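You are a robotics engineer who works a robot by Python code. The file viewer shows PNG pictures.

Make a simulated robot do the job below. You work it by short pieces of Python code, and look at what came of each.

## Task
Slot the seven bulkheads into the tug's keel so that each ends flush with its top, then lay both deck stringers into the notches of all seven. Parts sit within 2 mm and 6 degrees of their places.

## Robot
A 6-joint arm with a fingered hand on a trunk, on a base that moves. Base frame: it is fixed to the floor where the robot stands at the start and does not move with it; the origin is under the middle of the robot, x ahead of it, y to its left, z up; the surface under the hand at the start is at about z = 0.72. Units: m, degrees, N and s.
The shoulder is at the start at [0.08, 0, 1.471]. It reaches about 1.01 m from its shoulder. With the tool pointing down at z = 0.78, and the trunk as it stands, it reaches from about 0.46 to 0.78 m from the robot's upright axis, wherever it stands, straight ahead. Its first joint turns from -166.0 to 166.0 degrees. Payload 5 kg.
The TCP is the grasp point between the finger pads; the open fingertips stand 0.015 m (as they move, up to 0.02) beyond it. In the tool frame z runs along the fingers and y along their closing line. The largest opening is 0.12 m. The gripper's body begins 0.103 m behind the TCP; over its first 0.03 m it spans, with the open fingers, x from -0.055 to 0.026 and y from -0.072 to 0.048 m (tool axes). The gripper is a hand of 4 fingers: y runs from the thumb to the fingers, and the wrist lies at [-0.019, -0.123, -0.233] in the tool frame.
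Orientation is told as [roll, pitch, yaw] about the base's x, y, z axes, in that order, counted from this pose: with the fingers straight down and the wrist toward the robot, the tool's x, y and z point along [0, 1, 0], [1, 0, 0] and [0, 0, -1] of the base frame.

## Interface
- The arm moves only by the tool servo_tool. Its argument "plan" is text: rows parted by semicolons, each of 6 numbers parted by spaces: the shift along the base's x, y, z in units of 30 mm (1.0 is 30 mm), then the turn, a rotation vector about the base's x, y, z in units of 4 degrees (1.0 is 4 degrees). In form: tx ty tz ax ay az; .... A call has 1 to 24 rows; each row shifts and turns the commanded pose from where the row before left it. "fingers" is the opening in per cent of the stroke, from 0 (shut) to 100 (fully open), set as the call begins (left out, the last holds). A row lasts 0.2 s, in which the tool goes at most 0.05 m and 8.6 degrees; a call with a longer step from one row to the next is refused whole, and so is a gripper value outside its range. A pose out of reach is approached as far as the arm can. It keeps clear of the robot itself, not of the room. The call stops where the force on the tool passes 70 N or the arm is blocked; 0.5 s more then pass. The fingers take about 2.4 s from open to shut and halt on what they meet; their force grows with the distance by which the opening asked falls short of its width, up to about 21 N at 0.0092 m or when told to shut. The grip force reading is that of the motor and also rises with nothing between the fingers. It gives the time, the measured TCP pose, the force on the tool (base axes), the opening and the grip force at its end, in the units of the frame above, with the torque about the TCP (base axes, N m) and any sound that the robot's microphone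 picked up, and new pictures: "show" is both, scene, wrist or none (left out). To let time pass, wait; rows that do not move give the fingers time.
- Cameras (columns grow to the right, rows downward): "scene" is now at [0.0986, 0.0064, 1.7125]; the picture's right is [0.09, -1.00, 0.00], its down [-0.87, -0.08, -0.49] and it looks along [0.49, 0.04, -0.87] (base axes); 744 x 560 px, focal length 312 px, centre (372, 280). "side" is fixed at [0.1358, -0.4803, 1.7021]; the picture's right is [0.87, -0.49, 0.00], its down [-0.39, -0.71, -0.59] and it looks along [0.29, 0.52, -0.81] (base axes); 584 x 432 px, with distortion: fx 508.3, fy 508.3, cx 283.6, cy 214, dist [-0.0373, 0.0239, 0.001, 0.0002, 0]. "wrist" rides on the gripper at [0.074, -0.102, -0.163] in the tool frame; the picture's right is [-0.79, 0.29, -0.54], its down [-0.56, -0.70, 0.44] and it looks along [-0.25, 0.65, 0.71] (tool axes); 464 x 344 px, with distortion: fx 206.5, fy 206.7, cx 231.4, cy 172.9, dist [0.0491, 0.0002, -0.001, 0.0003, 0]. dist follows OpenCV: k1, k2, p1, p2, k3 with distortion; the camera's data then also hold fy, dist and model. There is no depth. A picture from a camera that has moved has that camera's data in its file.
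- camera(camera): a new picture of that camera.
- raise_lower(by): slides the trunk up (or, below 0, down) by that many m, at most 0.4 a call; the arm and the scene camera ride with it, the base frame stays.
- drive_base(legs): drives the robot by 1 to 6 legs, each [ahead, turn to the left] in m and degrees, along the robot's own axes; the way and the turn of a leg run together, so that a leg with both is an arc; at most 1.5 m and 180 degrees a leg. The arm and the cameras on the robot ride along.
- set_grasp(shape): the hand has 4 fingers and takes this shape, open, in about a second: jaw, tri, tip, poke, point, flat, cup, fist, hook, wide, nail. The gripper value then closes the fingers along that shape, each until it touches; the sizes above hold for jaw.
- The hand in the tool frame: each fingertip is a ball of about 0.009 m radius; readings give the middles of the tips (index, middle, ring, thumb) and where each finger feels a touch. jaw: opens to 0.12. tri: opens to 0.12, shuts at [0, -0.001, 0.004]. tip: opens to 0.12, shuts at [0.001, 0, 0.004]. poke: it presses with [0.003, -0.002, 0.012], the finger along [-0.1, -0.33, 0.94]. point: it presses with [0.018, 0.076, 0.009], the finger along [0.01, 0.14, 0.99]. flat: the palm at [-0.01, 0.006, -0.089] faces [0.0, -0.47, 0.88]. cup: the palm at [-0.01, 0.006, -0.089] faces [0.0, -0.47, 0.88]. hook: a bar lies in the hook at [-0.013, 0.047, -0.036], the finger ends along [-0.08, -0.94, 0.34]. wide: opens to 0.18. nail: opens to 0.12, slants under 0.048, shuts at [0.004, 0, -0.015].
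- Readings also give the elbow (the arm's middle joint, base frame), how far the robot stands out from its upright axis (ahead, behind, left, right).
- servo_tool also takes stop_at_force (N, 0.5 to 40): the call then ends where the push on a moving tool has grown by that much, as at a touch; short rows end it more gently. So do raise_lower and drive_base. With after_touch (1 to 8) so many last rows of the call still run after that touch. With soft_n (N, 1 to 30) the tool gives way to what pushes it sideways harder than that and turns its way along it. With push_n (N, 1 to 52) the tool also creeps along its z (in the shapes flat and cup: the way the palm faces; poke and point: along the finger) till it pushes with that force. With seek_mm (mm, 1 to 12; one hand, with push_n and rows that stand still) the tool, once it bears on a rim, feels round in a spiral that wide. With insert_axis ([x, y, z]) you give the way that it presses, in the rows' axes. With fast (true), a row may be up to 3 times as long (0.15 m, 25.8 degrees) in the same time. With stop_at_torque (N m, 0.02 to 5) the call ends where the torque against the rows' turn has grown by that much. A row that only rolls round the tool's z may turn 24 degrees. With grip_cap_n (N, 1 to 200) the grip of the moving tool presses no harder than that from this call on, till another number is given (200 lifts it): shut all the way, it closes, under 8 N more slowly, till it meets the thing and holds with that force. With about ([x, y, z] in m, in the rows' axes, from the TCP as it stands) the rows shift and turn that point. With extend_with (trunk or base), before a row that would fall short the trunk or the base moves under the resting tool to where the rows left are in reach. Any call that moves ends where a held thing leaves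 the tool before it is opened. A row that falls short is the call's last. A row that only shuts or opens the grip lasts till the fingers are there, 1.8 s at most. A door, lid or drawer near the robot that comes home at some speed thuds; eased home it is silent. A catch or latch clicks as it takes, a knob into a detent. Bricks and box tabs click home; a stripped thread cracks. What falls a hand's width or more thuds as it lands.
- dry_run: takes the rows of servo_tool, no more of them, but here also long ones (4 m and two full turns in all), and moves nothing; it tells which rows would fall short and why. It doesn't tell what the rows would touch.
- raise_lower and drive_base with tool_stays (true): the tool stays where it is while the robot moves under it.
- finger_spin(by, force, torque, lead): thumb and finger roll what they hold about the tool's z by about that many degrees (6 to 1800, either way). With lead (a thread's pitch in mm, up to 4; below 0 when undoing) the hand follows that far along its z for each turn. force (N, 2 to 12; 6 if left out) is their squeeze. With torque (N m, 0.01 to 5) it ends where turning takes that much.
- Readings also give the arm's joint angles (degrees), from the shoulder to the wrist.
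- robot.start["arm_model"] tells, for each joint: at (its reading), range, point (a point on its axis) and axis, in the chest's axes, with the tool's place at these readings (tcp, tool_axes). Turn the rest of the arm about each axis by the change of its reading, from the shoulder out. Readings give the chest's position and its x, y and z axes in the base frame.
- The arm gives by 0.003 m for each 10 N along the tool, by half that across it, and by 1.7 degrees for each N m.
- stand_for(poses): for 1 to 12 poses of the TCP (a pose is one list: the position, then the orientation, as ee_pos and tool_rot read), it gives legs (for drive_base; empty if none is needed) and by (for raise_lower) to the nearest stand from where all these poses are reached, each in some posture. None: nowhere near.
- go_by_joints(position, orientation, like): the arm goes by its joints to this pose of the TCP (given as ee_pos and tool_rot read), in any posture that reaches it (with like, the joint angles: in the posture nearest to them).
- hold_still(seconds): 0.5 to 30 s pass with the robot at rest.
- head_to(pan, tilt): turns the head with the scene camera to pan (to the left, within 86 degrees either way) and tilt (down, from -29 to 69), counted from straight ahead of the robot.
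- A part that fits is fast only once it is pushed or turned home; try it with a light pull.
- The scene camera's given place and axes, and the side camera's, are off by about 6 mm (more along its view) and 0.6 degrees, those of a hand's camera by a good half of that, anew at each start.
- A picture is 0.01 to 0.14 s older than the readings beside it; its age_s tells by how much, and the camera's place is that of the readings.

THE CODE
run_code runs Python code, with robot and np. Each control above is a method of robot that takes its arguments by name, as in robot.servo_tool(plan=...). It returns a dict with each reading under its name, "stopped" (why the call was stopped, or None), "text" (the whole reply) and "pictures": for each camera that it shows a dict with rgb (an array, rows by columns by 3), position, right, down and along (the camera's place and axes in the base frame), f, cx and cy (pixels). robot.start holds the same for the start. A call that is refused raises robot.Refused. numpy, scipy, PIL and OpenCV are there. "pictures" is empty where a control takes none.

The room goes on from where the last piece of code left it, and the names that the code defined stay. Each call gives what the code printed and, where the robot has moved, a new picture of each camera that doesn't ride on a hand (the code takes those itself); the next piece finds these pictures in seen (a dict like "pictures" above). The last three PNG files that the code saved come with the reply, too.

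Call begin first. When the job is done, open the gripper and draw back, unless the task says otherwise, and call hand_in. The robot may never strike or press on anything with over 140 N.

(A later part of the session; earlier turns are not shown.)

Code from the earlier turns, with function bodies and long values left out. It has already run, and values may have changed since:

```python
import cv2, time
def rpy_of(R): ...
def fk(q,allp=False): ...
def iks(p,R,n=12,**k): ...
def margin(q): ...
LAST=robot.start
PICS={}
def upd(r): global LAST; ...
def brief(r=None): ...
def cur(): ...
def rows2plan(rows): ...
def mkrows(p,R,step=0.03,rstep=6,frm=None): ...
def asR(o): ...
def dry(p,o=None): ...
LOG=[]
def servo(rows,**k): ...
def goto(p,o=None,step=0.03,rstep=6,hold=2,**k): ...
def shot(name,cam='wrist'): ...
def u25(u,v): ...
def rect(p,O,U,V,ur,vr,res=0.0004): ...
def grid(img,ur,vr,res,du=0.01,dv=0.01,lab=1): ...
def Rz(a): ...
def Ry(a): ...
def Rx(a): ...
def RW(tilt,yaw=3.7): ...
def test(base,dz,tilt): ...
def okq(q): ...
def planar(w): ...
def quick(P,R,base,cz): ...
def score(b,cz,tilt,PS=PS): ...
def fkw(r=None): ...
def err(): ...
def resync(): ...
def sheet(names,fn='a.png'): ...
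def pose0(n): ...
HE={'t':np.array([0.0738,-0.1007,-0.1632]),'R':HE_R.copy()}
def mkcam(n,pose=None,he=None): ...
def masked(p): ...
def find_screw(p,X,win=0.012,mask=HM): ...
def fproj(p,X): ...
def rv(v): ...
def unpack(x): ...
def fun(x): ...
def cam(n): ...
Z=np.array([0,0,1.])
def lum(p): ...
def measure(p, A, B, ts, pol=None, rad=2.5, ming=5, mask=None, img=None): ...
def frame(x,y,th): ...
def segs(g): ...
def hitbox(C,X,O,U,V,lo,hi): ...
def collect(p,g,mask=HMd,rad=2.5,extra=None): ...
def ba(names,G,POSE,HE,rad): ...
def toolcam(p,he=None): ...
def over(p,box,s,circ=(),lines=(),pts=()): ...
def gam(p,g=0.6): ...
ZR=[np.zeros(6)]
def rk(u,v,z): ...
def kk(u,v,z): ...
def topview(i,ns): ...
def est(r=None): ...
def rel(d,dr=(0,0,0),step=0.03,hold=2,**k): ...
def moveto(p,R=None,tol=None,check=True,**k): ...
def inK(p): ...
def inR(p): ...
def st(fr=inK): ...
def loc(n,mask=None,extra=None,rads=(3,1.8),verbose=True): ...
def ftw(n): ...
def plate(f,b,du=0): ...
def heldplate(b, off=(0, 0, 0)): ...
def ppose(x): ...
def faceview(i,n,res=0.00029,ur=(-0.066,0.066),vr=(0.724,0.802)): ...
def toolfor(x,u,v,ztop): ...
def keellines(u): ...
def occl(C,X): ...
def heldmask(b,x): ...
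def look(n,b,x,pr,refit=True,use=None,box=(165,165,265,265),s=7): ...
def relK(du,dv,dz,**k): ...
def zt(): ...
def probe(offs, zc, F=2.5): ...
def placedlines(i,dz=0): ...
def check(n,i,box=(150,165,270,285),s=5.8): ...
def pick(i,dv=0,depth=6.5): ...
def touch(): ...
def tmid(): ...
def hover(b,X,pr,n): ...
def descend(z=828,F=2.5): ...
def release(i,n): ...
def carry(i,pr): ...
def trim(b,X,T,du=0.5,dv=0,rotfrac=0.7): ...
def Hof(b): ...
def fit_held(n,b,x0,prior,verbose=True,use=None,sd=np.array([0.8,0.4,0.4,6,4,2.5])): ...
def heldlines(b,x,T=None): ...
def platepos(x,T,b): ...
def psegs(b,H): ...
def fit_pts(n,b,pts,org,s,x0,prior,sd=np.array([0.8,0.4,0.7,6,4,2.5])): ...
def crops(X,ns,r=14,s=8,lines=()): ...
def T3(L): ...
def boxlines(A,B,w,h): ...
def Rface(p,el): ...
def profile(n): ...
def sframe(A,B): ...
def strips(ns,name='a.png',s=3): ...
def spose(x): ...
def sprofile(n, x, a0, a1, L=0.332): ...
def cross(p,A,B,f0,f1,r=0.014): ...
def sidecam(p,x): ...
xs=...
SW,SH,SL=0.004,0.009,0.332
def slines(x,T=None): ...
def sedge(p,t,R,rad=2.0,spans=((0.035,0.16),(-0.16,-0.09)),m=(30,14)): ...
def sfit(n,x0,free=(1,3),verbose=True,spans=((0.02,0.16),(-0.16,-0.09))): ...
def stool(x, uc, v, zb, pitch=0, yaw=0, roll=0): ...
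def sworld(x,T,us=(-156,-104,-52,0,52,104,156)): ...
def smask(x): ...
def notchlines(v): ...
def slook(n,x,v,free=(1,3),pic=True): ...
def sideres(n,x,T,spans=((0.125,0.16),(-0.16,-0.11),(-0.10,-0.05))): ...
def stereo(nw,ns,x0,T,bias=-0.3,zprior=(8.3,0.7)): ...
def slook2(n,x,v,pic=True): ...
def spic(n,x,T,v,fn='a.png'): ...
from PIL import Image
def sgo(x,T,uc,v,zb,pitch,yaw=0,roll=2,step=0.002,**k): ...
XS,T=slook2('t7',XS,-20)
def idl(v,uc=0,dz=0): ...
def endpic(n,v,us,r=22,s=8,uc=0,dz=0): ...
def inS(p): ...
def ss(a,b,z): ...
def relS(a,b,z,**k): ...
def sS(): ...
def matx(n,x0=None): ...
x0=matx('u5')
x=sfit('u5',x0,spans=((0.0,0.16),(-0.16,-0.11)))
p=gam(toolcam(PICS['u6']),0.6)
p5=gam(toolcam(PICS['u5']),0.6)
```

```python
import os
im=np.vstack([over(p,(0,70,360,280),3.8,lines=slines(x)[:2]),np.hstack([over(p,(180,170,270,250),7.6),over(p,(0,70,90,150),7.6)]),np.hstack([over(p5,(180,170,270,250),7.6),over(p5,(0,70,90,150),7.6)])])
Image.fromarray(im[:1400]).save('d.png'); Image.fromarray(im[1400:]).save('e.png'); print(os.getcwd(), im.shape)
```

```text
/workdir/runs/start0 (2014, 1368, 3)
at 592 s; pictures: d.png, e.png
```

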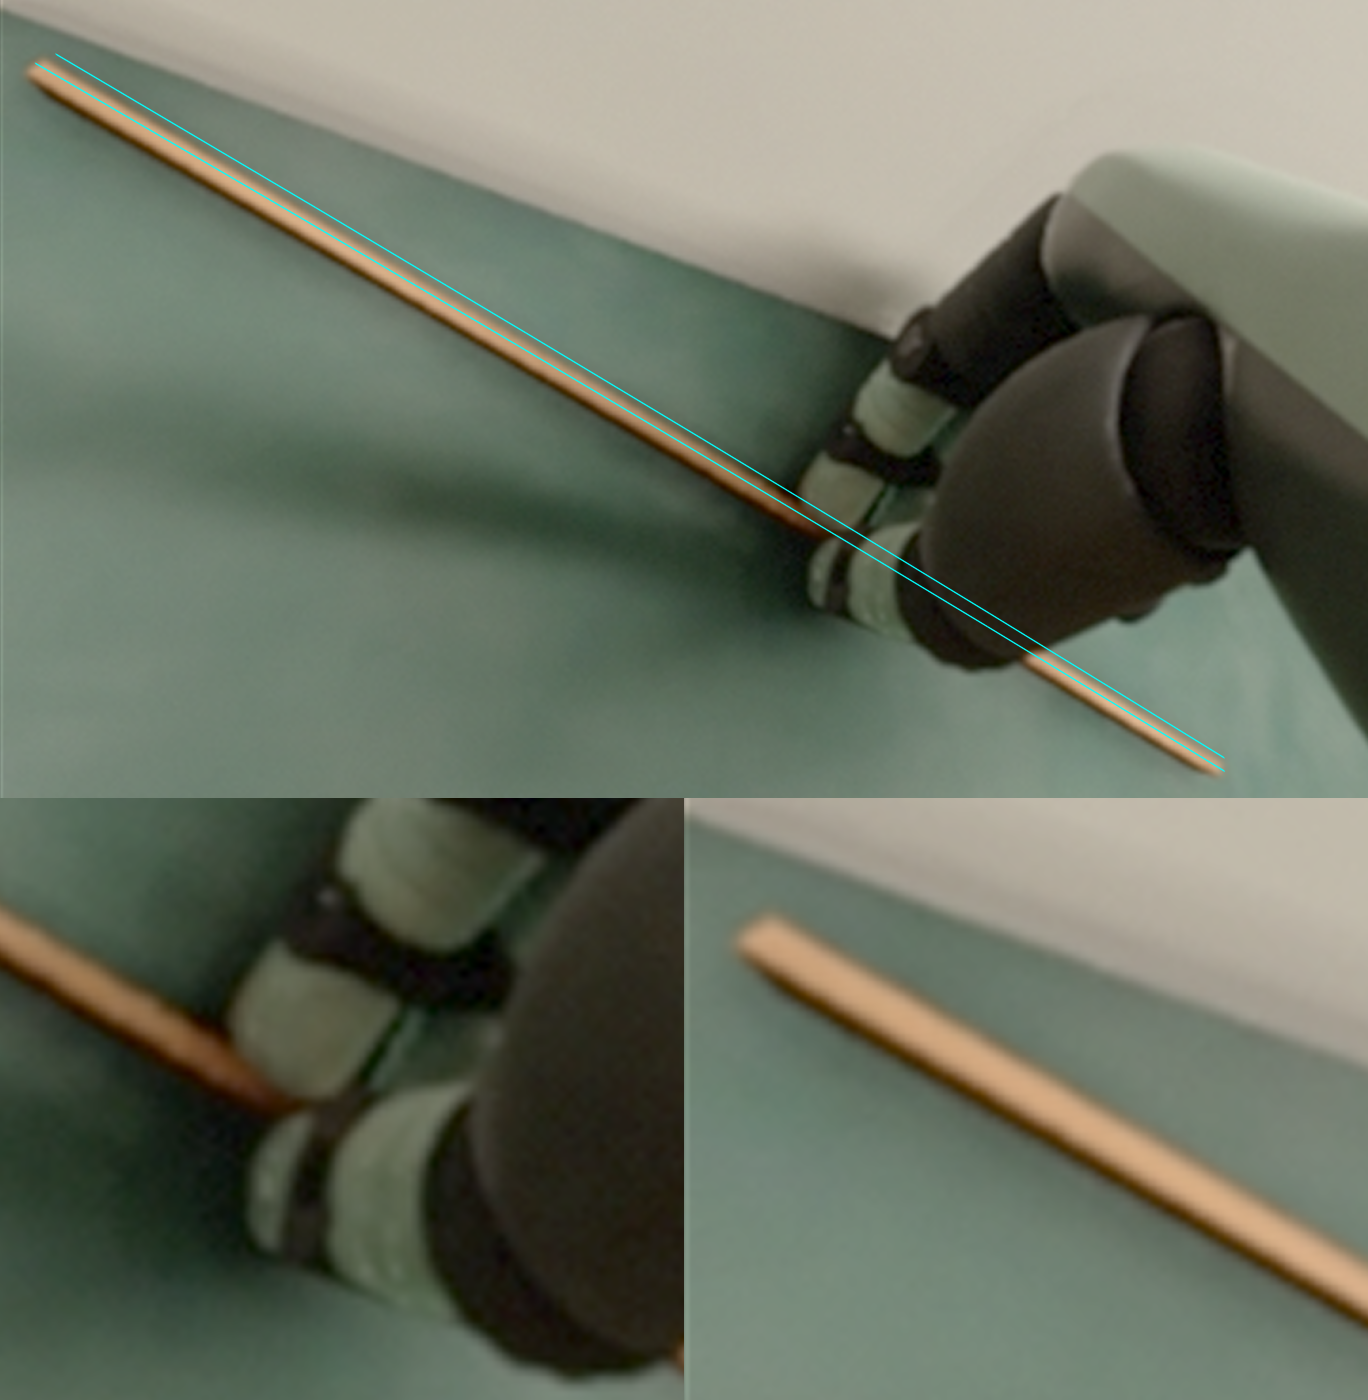

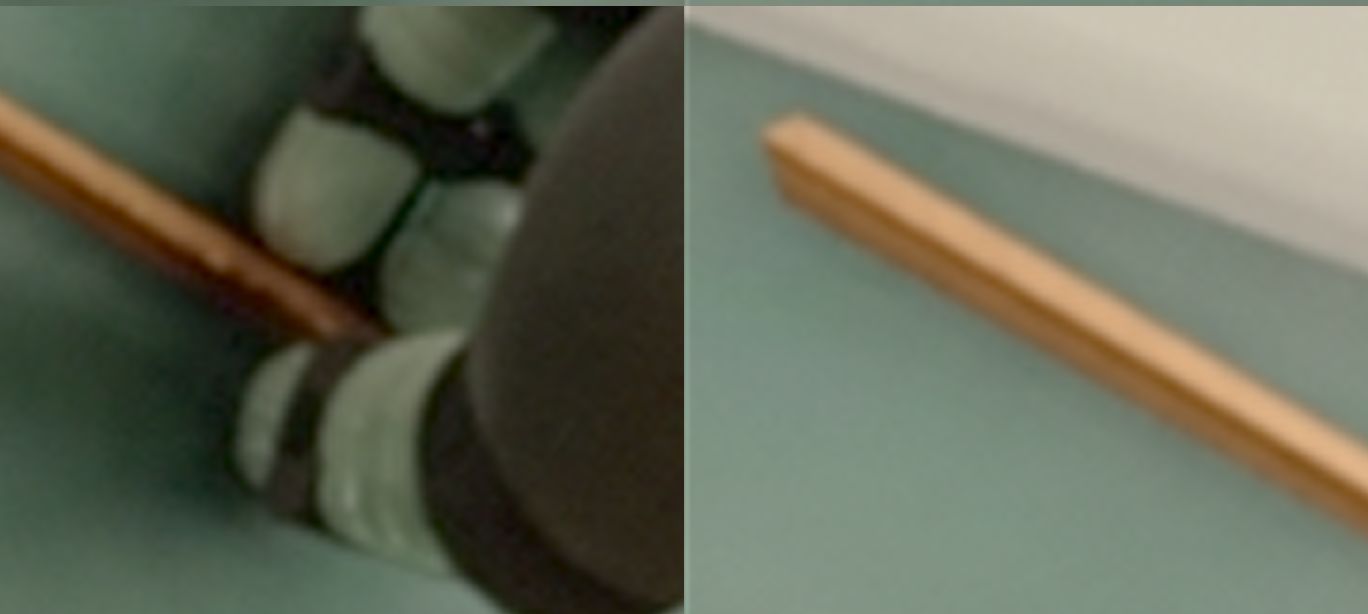

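```python
def edges(n,x,spans=((0.05,0.17),),show=False):
    # colour profile across the stringer, in the plane of the model's top face
    p=toolcam(PICS[n]); t,R=spose(x); out=[]
    for a0,a1 in spans:
        im=rect(p,t-R[:,2]*SH/2,R[:,0],R[:,1],(a0,a1),(-0.016,0.010),0.0002).astype(float); out.append(np.median(im,axis=1)[::-1])
    return np.arange(len(out[0]))*0.2-16,out
import matplotlib
```

```text
Traceback (most recent call last):
  File "code114", line 7, in <module>
    import matplotlib
ModuleNotFoundError: No module named 'matplotlib'
at 592 s; pictures: none, as the robot has not moved
```

```python
xu5=x.copy()
def prof3(n,x,span=(0.06,0.16)):
    y,(pf,)=edges(n,x,(span,)); R_=pf[:,0]; L=pf.mean(1); ch=pf[:,0]-pf[:,1]
    g=np.gradient(cv2.GaussianBlur(R_[:,None],(1,5),0)[:,0]); gg=np.gradient(cv2.GaussianBlur(pf[:,2:3],(1,5),0)[:,0])
    def pk(a,k):
        d=(a[k-1]-a[k+1])/(2*(a[k-1]-2*a[k]+a[k+1])); return y[k]+0.2*d
    k1=np.argmax(g); k2=np.argmin(np.where(y>y[k1],g,0)); k0=np.argmin(np.where(y<y[k1],gg,0))
    return pk(gg,k0),pk(g,k1),pk(g,k2)
cp=HE['t']*1000
def lean(n,x):
    b,t1,t2=prof3(n,x); t,R=spose(x); c=R.T@(HE['t']-t)*1000+[0,0,SH*500]   # camera in top-face frame
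    al=np.degrees(np.arctan2(t1-c[1],-c[2])); ap=(t1-b)*np.cos(np.radians(al))
    print(n,'bottom %.2f near %.2f far %.2f'%(b,t1,t2),'view %.1f apparent side %.2f'%(al,ap),'lean %.1f'%(np.degrees(np.arcsin(min(1,ap/9/0.97)))-al))
for n in ('u5','u6'): lean(n,xu5)
lean('t7',XS)
```

```text
u5 bottom -7.39 near -2.29 far 1.87 view 30.9 apparent side 4.38 lean -0.8
u6 bottom -7.36 near -5.30 far -0.90 view 30.1 apparent side 1.78 lean -18.4
t7 bottom -8.63 near -2.36 far 2.01 view 38.5 apparent side 4.91 lean -4.2
at 592 s; pictures: none, as the robot has not moved
```

```python
for i in range(3):
    relS(0,1.0,0,step=0.0005,hold=3); sS(); shot('u7'); lean('u7',xu5)
```

```text
S [-26.3  -0.9 734.9] rot [ 0.26 -0.    1.61] F [-0.97, 0.23, 2.58] w 0.0 gf 4.4 
   tips [[11.8, 6.8, 4.7], [-11.2, 8.7, 5.0], [0.1, -10.8, 3.2]] ['touch: [[0.0106, 0.0002, 0.0062], [-0.0112, 0.0014, 0.0069], -, [0.0003, -0.0063, 0.0079]]']
u7 bottom -7.70 near -5.42 far -1.06 view 30.1 apparent side 1.97 lean -17.1
S [-25.9  -0.3 735.3] rot [ 0.26 -0.04  1.57] F [-1.47, -0.31, 2.72] w 0.0 gf 4.6 
   tips [[10.8, 6.6, 4.7], [-11.2, 8.7, 5.0], [0.1, -10.8, 3.2]] ['touch: [[0.0109, 0.0001, 0.0064], [-0.0113, 0.001, 0.0058], -, [0.0003, -0.0055, 0.0077]]']
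u7 bottom -7.26 near -4.79 far -0.39 view 30.3 apparent side 2.13 lean -16.2
S [-26.4   2.6 736.1] rot [0.18 0.05 1.68] F [-0.05, 0.11, 0.99] w 0.0 gf 4.1 
   tips [[11.1, 7.9, 4.7], [-11.2, 8.7, 5.0], [0.1, -10.8, 3.2]] ['touch: [[0.0111, 0.0013, 0.0065], [-0.0105, 0.0006, 0.0055], -, [0.0006, -0.0029, 0.0065]]']
u7 bottom -4.81 near -2.53 far 1.86 view 30.8 apparent side 1.95 lean -17.9
at 595 s; pictures: scene, side
```

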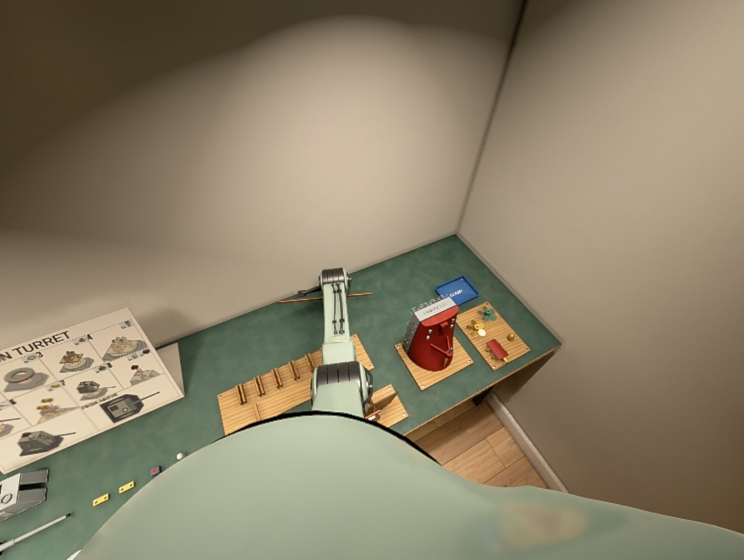

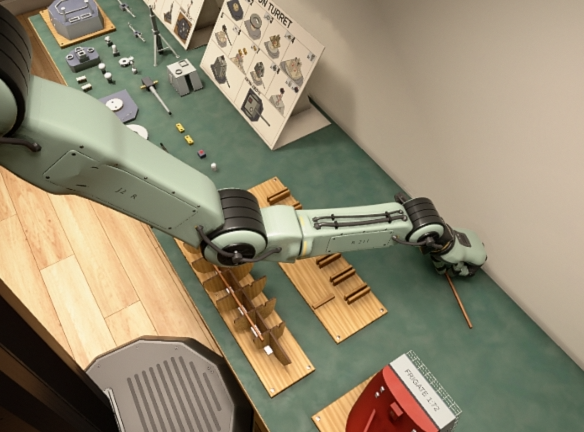

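```python
relS(0,0,3,step=0.0005,hold=3); sS(); shot('u8'); lean('u8',xu5)
for i in range(2):
    servo(ZR*20); sS(); shot('u9'); lean('u9',xu5); print(np.round(prof3('u9',xu5,(0.13,0.16)),2),np.round(prof3('u9',xu5,(0.02,0.05)),2))
p=gam(toolcam(PICS['u9']),0.6)
Image.fromarray(np.vstack([over(p,(0,70,360,280),3.8),np.hstack([over(p,(180,170,270,250),7.6),over(p,(0,70,90,150),7.6)])])).save('a.png')
```

```text
S [-26.7   1.2 737. ] rot [0.29 0.05 1.69] F [0.02, -0.11, 0.0] w 0.0 gf 4.3 
   tips [[11.1, 7.9, 4.7], [-11.2, 8.7, 5.0], [0.1, -10.8, 3.2]] ['touch: [[0.011, 0.0014, 0.0067], [-0.0114, 0.0004, 0.0059], -, [-0.0003, -0.0028, 0.0069]]']
u8 bottom -4.02 near -1.70 far 2.82 view 31.0 apparent side 1.99 lean -17.9
S [-26.6   1.2 737. ] rot [0.29 0.05 1.69] F [0.01, -0.04, -0.06] w 0.0 gf 4.2 
   tips [[11.1, 7.9, 4.7], [-11.2, 8.7, 5.0], [0.1, -10.8, 3.2]] ['touch: [[0.0105, 0.0008, 0.0065], [-0.0107, 0.0014, 0.0063], -, [-0.0004, -0.0027, 0.0081]]']
u9 bottom -3.97 near -1.68 far 2.83 view 31.0 apparent side 1.96 lean -18.1
[-2.84 -0.7   3.81] [-5.97 -3.45  1.35]
S [-26.6   1.2 737. ] rot [0.29 0.05 1.69] F [0.06, -0.16, -0.01] w 0.0 gf 4.2 
   tips [[11.1, 7.9, 4.7], [-11.2, 8.7, 5.0], [0.1, -10.8, 3.2]] ['touch: [[0.0108, 0.0011, 0.0066], [-0.0105, 0.0011, 0.0068], -, [-0.0001, -0.0029, 0.0069]]']
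u9 bottom -3.92 near -1.69 far 2.88 view 31.0 apparent side 1.91 lean -18.4
[-2.92 -0.71  3.76] [-5.97 -3.46  1.24]
at 605 s; pictures: scene, side, a.png
```

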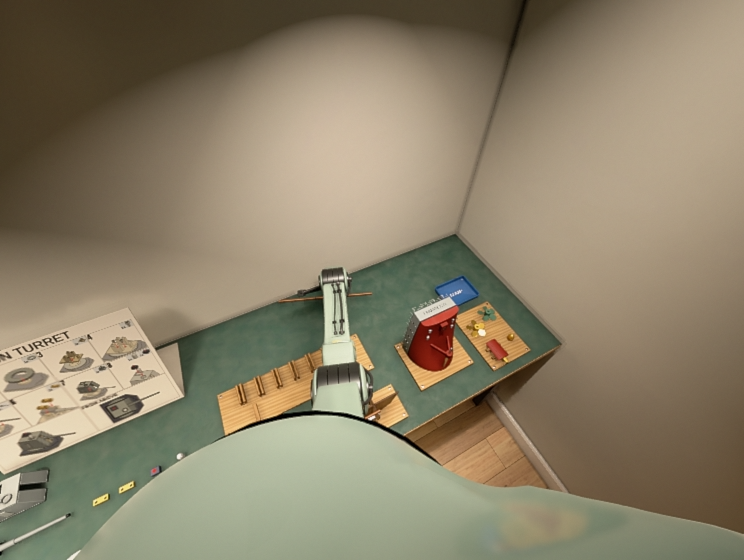

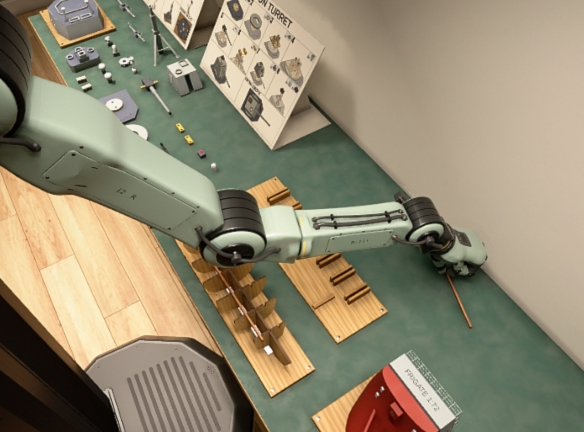

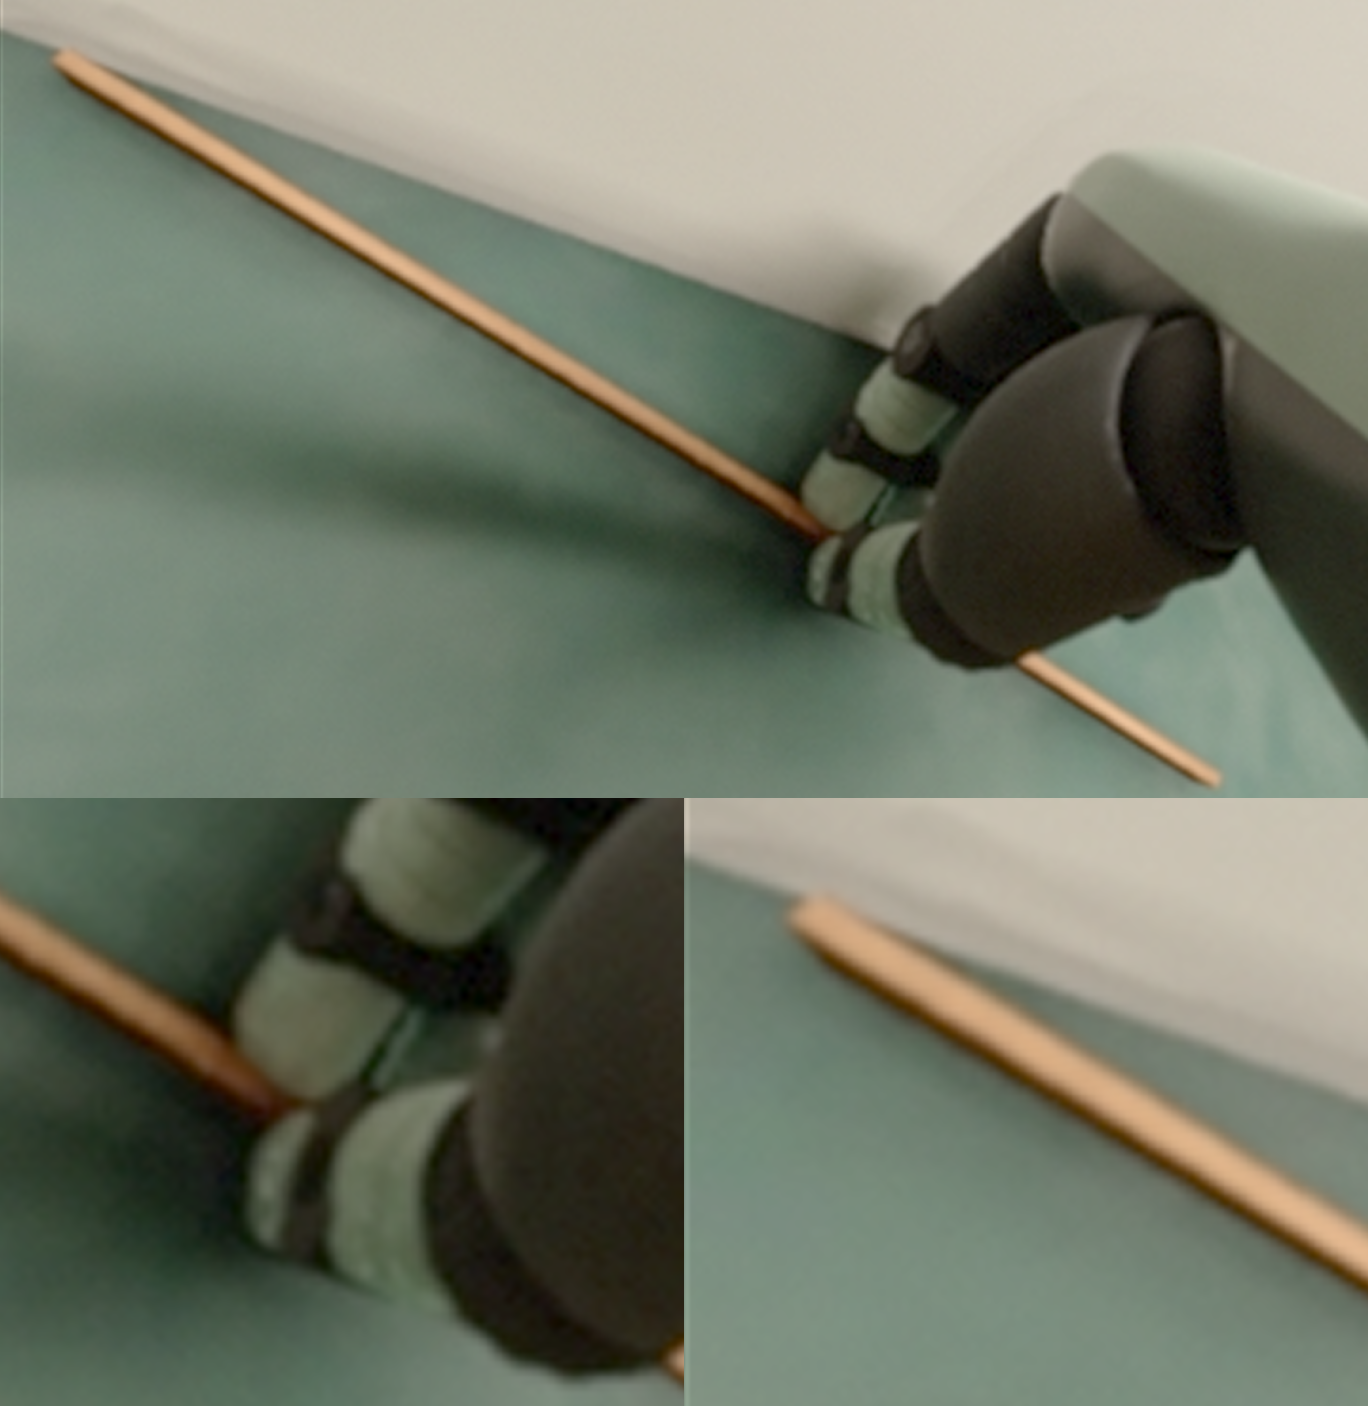

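```python
def mon(n='m'):
    shot(n); print('t %.0f'%LAST['clock'],end=' '); lean(n,xu5); print('      ',np.round(prof3(n,xu5,(0.13,0.16)),2),np.round(prof3(n,xu5,(0.02,0.05)),2),'gf',LAST['gripper_force'])
relS(0,0,3,step=0.001,hold=2); mon()
relS(0,-55,2,step=0.004,hold=3); sS(); mon()
servo(ZR*24); mon()
servo(ZR*24); mon(); sS()
```

```text
t 606 m bottom -4.06 near -1.61 far 2.90 view 31.1 apparent side 2.09 lean -17.2
       [-3.03 -0.69  3.89] [-6.04 -3.54  1.08] gf 3.7
S [-25.6 -54.  740.9] rot [ 0.18 -0.02  1.66] F [-0.02, 0.14, -0.01] w 0.0 gf 3.8 
   tips [[11.1, 7.9, 4.7], [-11.2, 8.7, 5.0], [0.1, -10.8, 3.2]] ['touch: [[0.0111, 0.0006, 0.0069], [-0.0108, 0.0018, 0.0061], -, [-0.0001, -0.0032, 0.0057]]']
t 610 m bottom -4.11 near -1.63 far 2.85 view 31.1 apparent side 2.12 lean -17.0
       [-2.78 -0.67  3.98] [-5.79 -3.56  1.27] gf 3.8
t 615 m bottom -4.05 near -1.65 far 2.89 view 31.1 apparent side 2.06 lean -17.4
       [-2.8  -0.62  4.  ] [-5.87 -3.5   1.33] gf 4.2
t 620 m bottom -4.07 near -1.66 far 2.86 view 31.1 apparent side 2.07 lean -17.4
       [-2.85 -0.69  3.98] [-5.74 -3.55  1.34] gf 3.6
S [-25.6 -54.  740.9] rot [ 0.18 -0.02  1.66] F [-0.06, 0.04, 0.0] w 0.0 gf 3.6 
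   tips [[11.1, 7.9, 4.7], [-11.2, 8.7, 5.0], [0.1, -10.8, 3.2]] ['touch: [[0.0113, 0.0006, 0.0067], [-0.0109, 0.0005, 0.0058], -, [-0.0005, -0.0037, 0.0073]]']
at 620 s; pictures: scene, side
```

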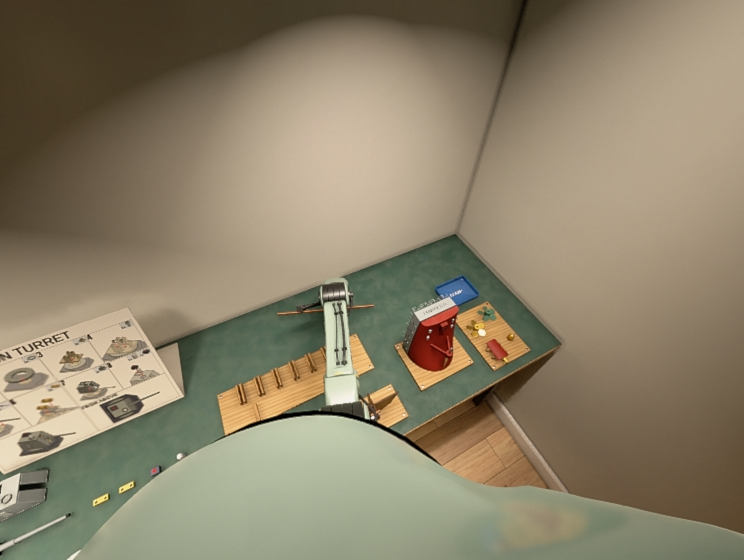

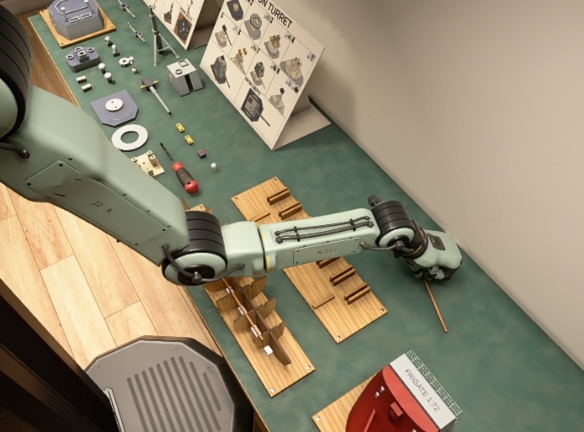

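```python
XS=sfit('m',[25.5,-0.6,10.7,-0.4,0,-17.4],spans=((0.0,0.16),(-0.15,-0.11)))
pP,RP=stool(XS,0,20,810+9,2.6,0,0); print(inK(pP),rpy_of(RP))
for bx in (-0.12,-0.15,-0.18,-0.21):
    print(bx,[np.round(quick(pP+Z*dz,RP,(bx,0.025,-1.5),1.396),1) for dz in (-0.01,0.035)])
print(np.round(quick([0.6,0.02,0.86],RP,(-0.023,0.02,-1.5),1.396),1))
relS(0,-10,40,step=0.004,hold=0)
moveto([0.60,0.02,0.86],RP,step=0.008,hold=3); mon(); st(); print(LAST['joint angles'])
p=gam(toolcam(PICS['m']),0.7)
Image.fromarray(np.vstack([over(p,(0,70,360,280),3.8,lines=slines(XS)),np.hstack([over(p,(270,230,360,290),7.6,lines=slines(XS)),over(p,(0,70,90,130),7.6,lines=slines(XS))])])).save('a.png')
```

```text
sfit m [ 25.5   -1.17  10.7   -0.08   0.   -17.4 ] n 30 14 mad 0.07
[ 24.8229  24.3226 834.5023] [-2.748  17.3779  2.607 ]
-0.12 [array([  3.1,  -8. , 120.9,  93.1]), array([  3.1,  -5.6, 126.7, 101.3])]
-0.15 [array([  2.7,  -3.8, 116.8,  93.2]), array([  2.7,  -1.5, 122.4, 101.1])]
-0.18 [array([  2.4,   0.3, 112.3,  92.9]), array([  2.4,   2.5, 117.8, 100.5])]
-0.21 [array([  2.1,   4.4, 107.6,  92.2]), array([  2.1,   6.5, 112.9,  99.7])]
[-0.5 18.8 94.1 93.1]
t 628 m bottom -3.30 near -1.44 far 3.02 view 31.1 apparent side 1.59 lean -20.6
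       [-2.26 -0.05  3.97] [-5.7  -3.13  1.2 ] gf 4.1
uvz [ 31.8 310.2 859.2] rot [10.91 16.3  88.8 ] F [-0.05, 0.34, -0.85] M [-0.02, 0.0, 0.03] w 0.0 gf 4.1 stop None
   > touch: [[0.0113, 0.0016, 0.0078], [-0.0107, 0.001, 0.0072], -, [-0.0007, -0.0034, 0.0072]]
[-0.7, 19.1, 0.0, 93.7, -0.8, -93.2, -5.0]
at 628 s; pictures: scene, side, a.png
```

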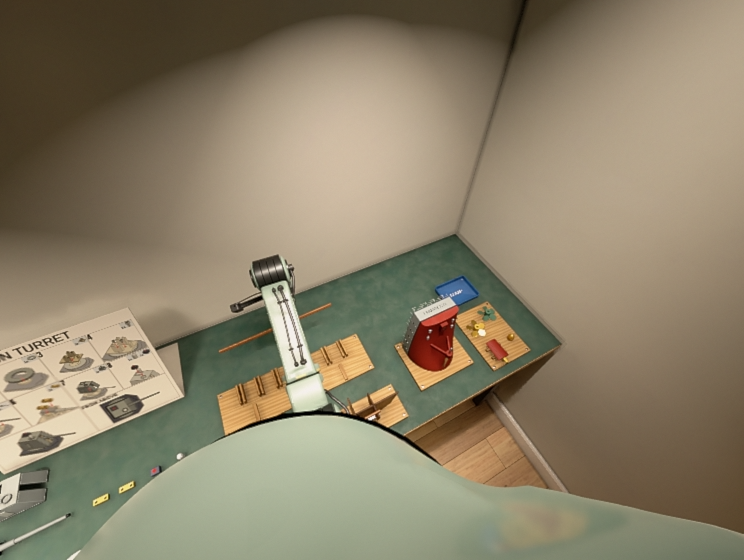

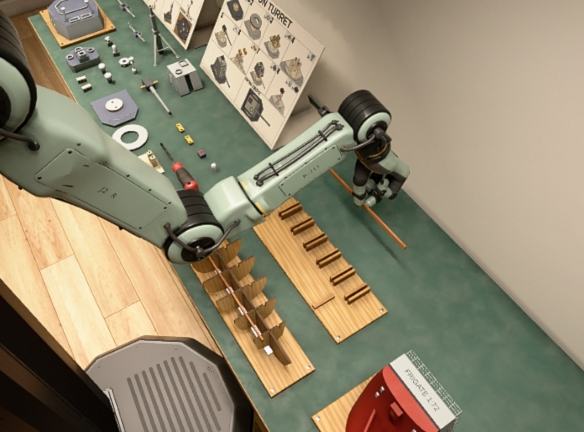

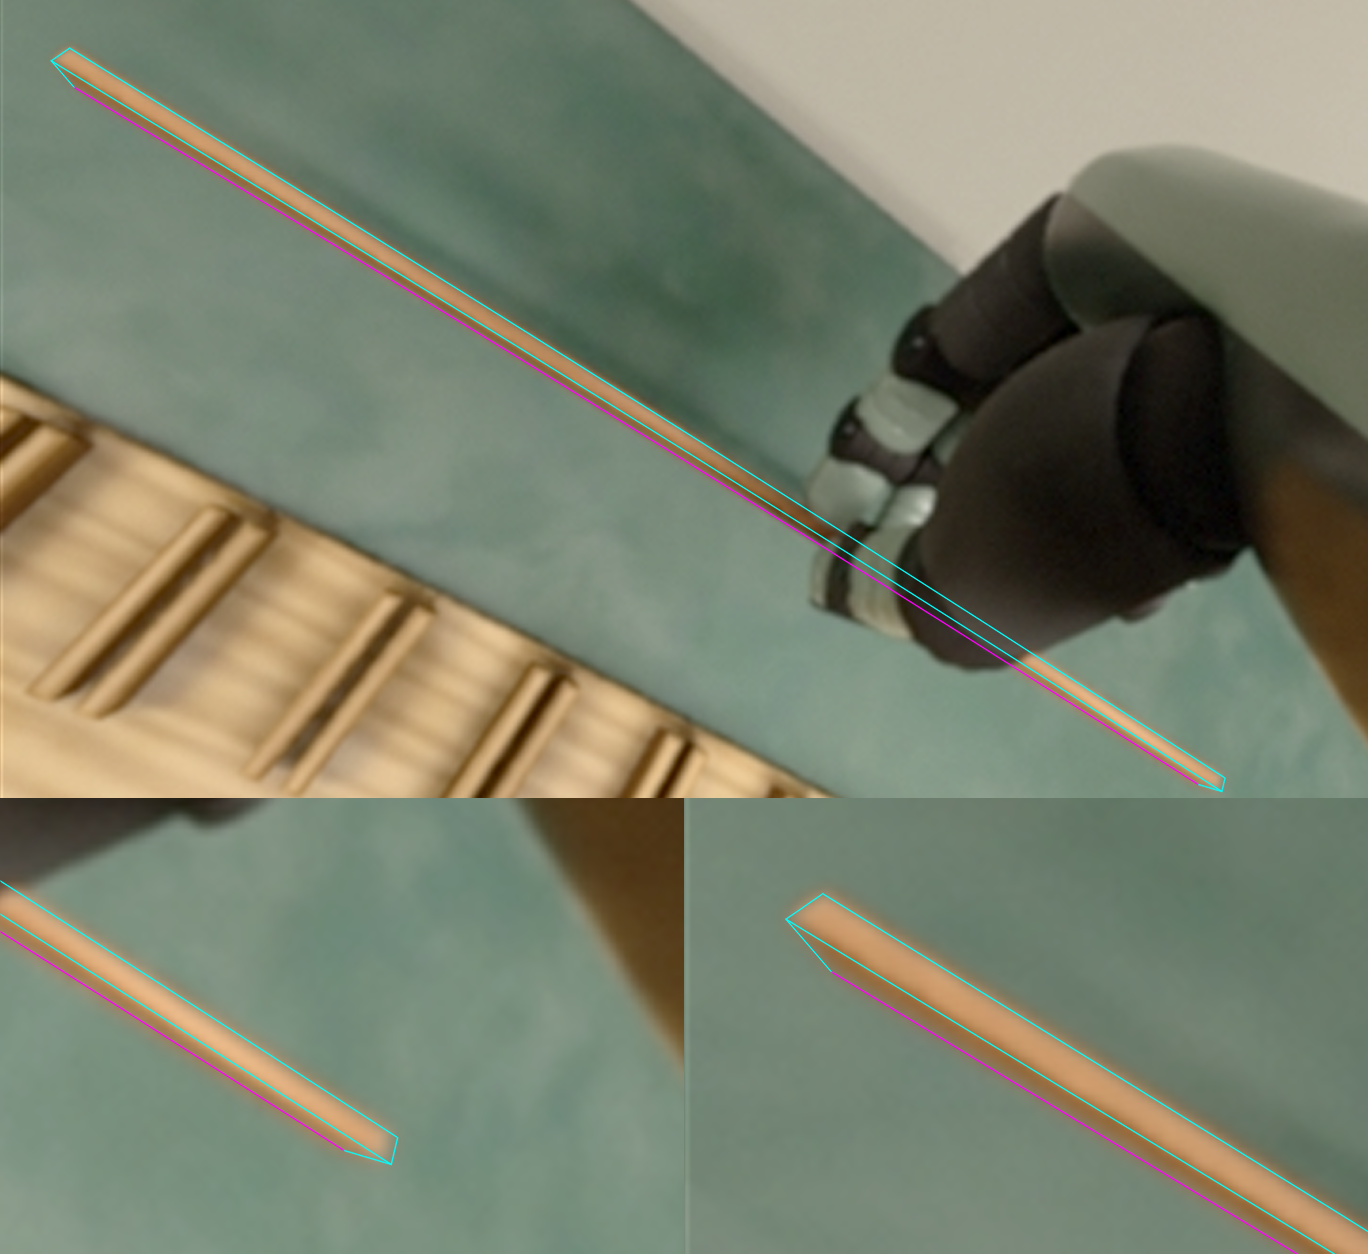

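```python
r=upd(robot.drive_base(legs=[[-0.15,0]])); print(r['robot x, y, heading'],r['stopped']); resync()
moveto(pP+Z*0.012,RP,step=0.008,hold=3); st(); print(LAST['joint angles'])
shot('v0'); shot('v0s','side'); XS=sfit('v0',XS,spans=((0.02,0.16),(-0.15,-0.11))); T=loc('v0',mask=smask(XS),extra=occl); sworld(XS,T)
p=gam(cam('v0'),0.7)
Image.fromarray(over(p,(0,70,360,300),3.8,lines=notchlines(20))).save('a.png')
ps=sidecam(PICS['v0s'],xs)
Image.fromarray(np.hstack([over(ps,(160,180,320,400),4.5),over(ps,(160,180,320,400),4.5,lines=slines(XS,T)[:2])])).save('b.png')
```

```text
[-0.1735, 0.0251, -1.6] None
uvz [ 22.9  21.6 847.1] rot [10.73 16.19 88.96] F [-0.23, 0.29, -0.26] M [0.03, -0.01, 0.01] w 0.0 gf 4.4 stop None
[2.0, -0.2, 0.0, 117.0, 0.1, -97.0, -7.5]
sfit v0 [ 25.5   -2.2   10.7   -0.61   0.   -17.4 ] n 13 2 mad 0.29
loc v0 55 mad 0.11 [-0.12  0.98 -0.2   0.02  0.01  0.  ] sd [0.14 0.29 0.33]
uc -3.0 v [14.1  14.72 15.34 15.96 16.58 17.2  17.82] z [15.9 17.9 20.  22.  24.  26.  28.1] roll -0.1
at 634 s; pictures: scene, side, a.png, b.png
```

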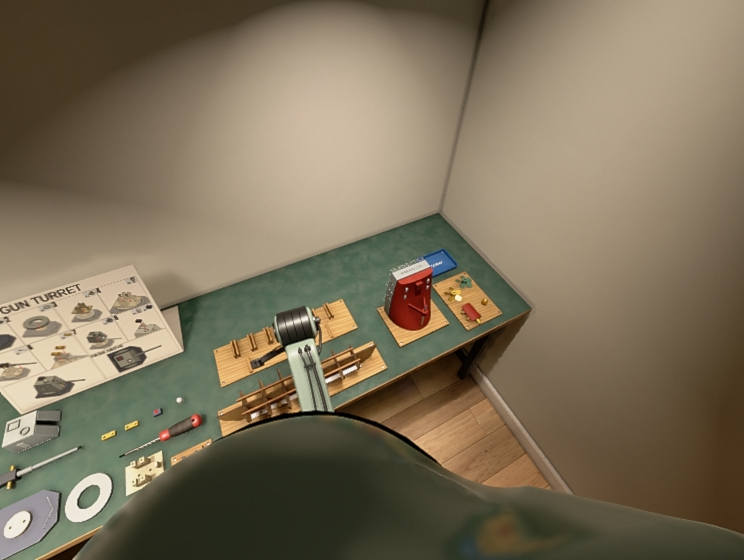

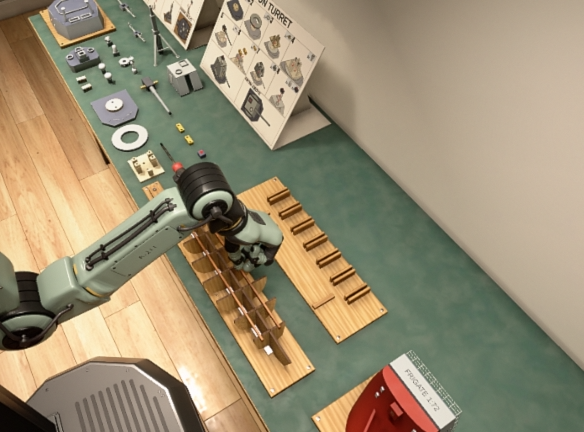

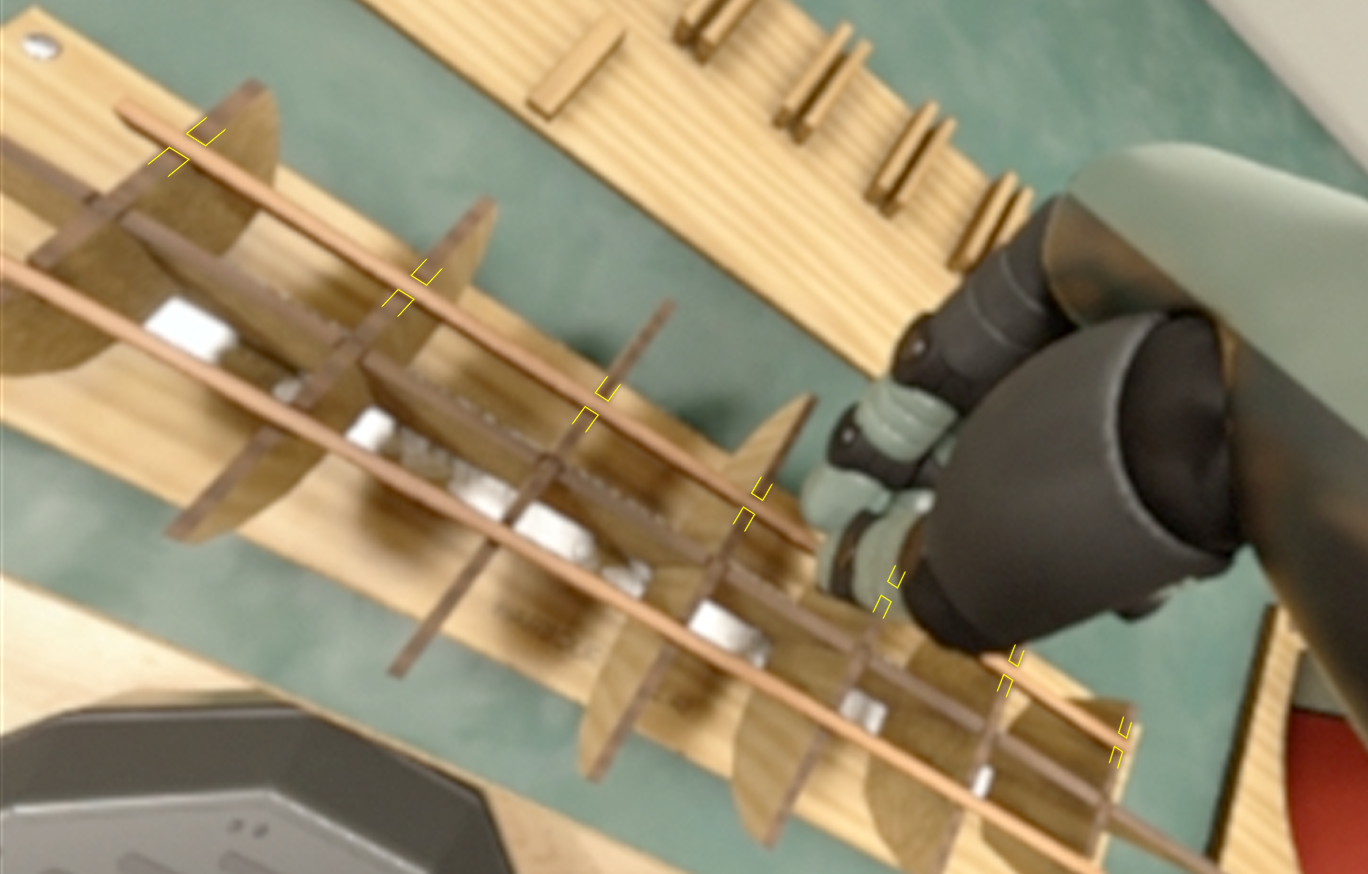

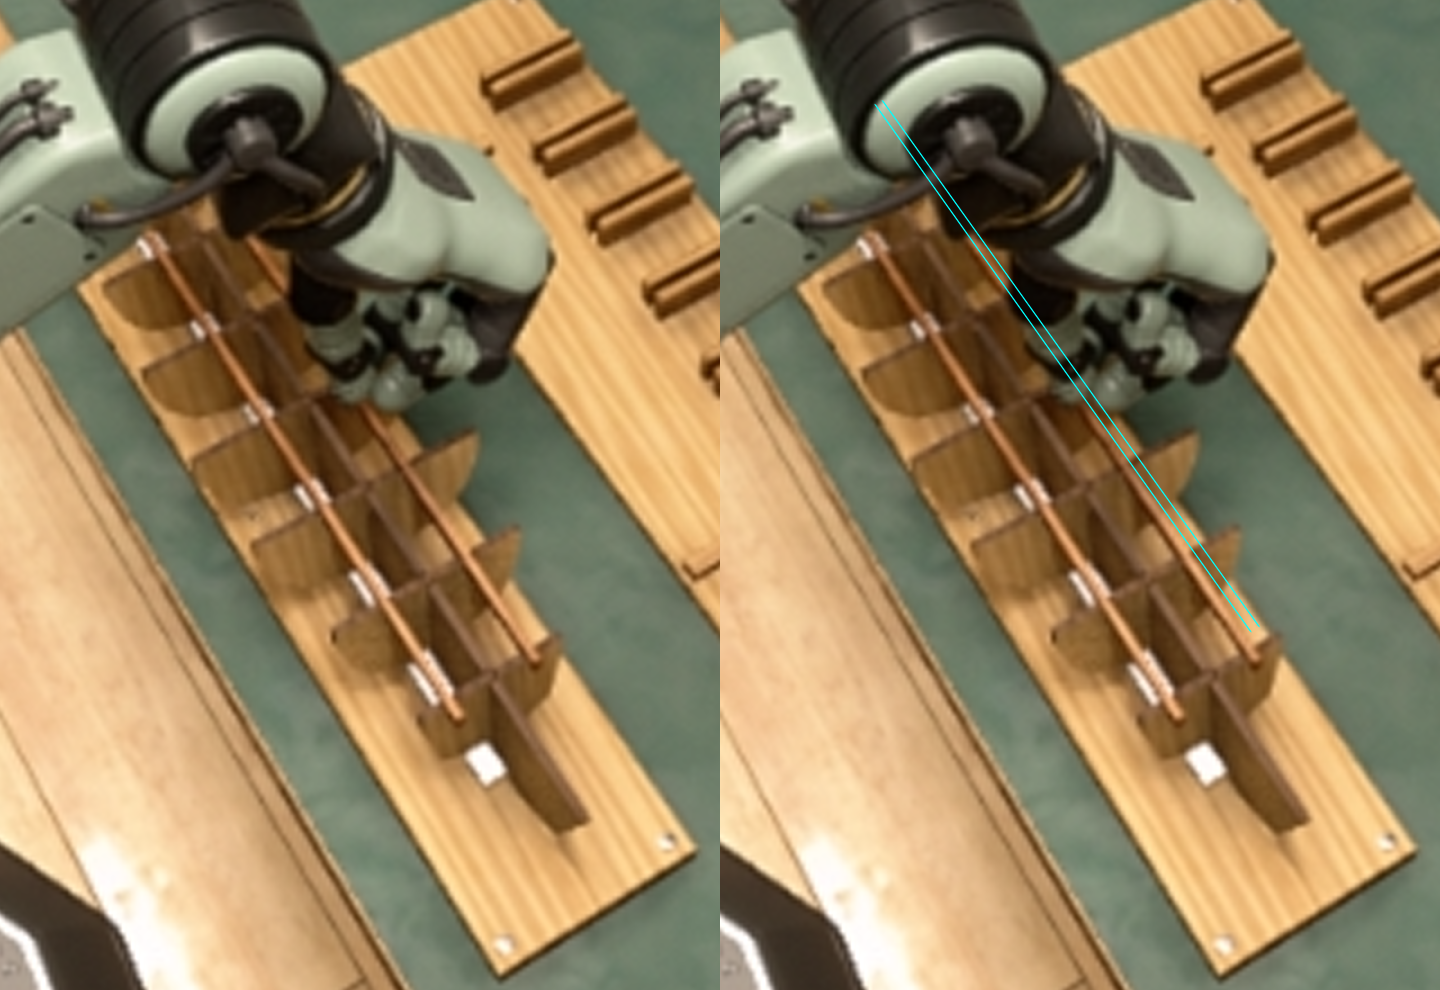

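```python
for c,R_,rd in LOG[-3:]:
    print([l for l in rd['text'].split('\n') if not l.startswith(('chest','head','trunk','stands','elbow','joints allow'))]); print()
print(r['text'])
a=endpic('v0',20,(-158,-104,-52,0),r=18,s=9); b=endpic('v0',20,(52,104,140,158),r=18,s=9)
Image.fromarray(np.vstack([a,b])).save('a.png')
Image.fromarray(np.hstack([over(ps,(200,220,300,360),7),over(ps,(200,220,300,360),7,lines=idl(20)[0:4:2]+idl(-20)[0:4:2])])).save('b.png')
```

```text
['clock: 627.1', 'ee_pos: [0.6015, 0.0194, 0.8594]', 'tool_rot: [-2.7, 17.5, 2.6]', 'force: [-0.2, 1.3, -0.8]', 'moment: [0.01, 0.0, 0.0]', 'grip_width: 0.0', 'gripper_force: 3.7', 'shape: tri', 'fingertips: [[0.0111, 0.0079, 0.0047], [-0.0112, 0.0087, 0.005], [-0.0336, -0.0063, -0.0737], [0.0001, -0.0108, 0.0032]]', 'touch: [[0.0106, 0.0011, 0.0065], [-0.0108, 0.001, 0.0074], -, [0.0, -0.0029, 0.0076]]', 'joint angles: [-0.8, 19.1, 0.0, 93.8, -0.9, -93.2, -5.0]', 'robot x, y, heading: [-0.0234, 0.0195, -1.5]']

['clock: 627.6', 'ee_pos: [0.6015, 0.0191, 0.8594]', 'tool_rot: [-2.7, 17.5, 2.6]', 'force: [-1.0, 0.4, 0.4]', 'mean force: [-0.05, 0.34, -0.85]', 'moment: [-0.02, 0.0, 0.03]', 'grip_width: 0.0', 'gripper_force: 4.1', 'shape: tri', 'fingertips: [[0.0111, 0.0079, 0.0047], [-0.0112, 0.0087, 0.005], [-0.0336, -0.0063, -0.0737], [0.0001, -0.0108, 0.0032]]', 'touch: [[0.0113, 0.0016, 0.0078], [-0.0107, 0.001, 0.0072], -, [-0.0007, -0.0034, 0.0072]]', 'joint angles: [-0.7, 19.1, 0.0, 93.7, -0.8, -93.2, -5.0]', 'robot x, y, heading: [-0.0234, 0.0195, -1.5]']

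['clock: 633.8', 'ee_pos: [0.3132, 0.0102, 0.8475]', 'tool_rot: [-2.6, 17.3, 2.8]', 'force: [-1.0, 0.8, 0.4]', 'mean force: [-0.23, 0.29, -0.26]', 'moment: [0.03, -0.01, 0.01]', 'grip_width: 0.0', 'gripper_force: 4.4', 'shape: tri', 'fingertips: [[0.0116, 0.0059, 0.0053], [-0.0106, 0.0062, 0.0043], [-0.0336, -0.0063, -0.0737], [-0.0001, -0.0063, 0.0038]]', 'joint angles: [2.0, -0.2, 0.0, 117.0, 0.1, -97.0, -7.5]', 'robot x, y, heading: [-0.1735, 0.0251, -1.6]']

clock: 629.2
ee_pos: [0.4543, 0.026, 0.859]
tool_rot: [-2.6, 17.4, 2.8]
force: [-0.7, 0.5, -0.9]
moment: [0.02, 0.07, -0.01]
grip_width: 0.0
gripper_force: 4.3
shape: tri
fingertips: [[0.0111, 0.0079, 0.0047], [-0.0112, 0.0087, 0.005], [-0.0336, -0.0063, -0.0737], [0.0001, -0.0108, 0.0032]]
touch: [[0.0113, 0.0013, 0.0062], [-0.0112, 0.0013, 0.0065], -, [0.0001, -0.0029, 0.0074]]
joint angles: [-0.7, 19.1, 0.0, 93.8, -0.8, -93.0, -5.0]
elbow: [0.0783, 0.0194, 1.0228]
trunk travel left (down, up): [-0.675, 0.165]
robot x, y, heading: [-0.1735, 0.0251, -1.6]
stands out: [0.708, 0.296, 0.338, 0.338]
chest position: [-0.1677, 0.0226, 1.3952]
chest axes: [[0.9997, -0.0263, -0.0024], [0.0263, 0.9997, 0.0], [0.0024, -0.0001, 1.0]]
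head pan, tilt: [-22.0, 52.0]
at 634 s; pictures: a.png, b.png
```

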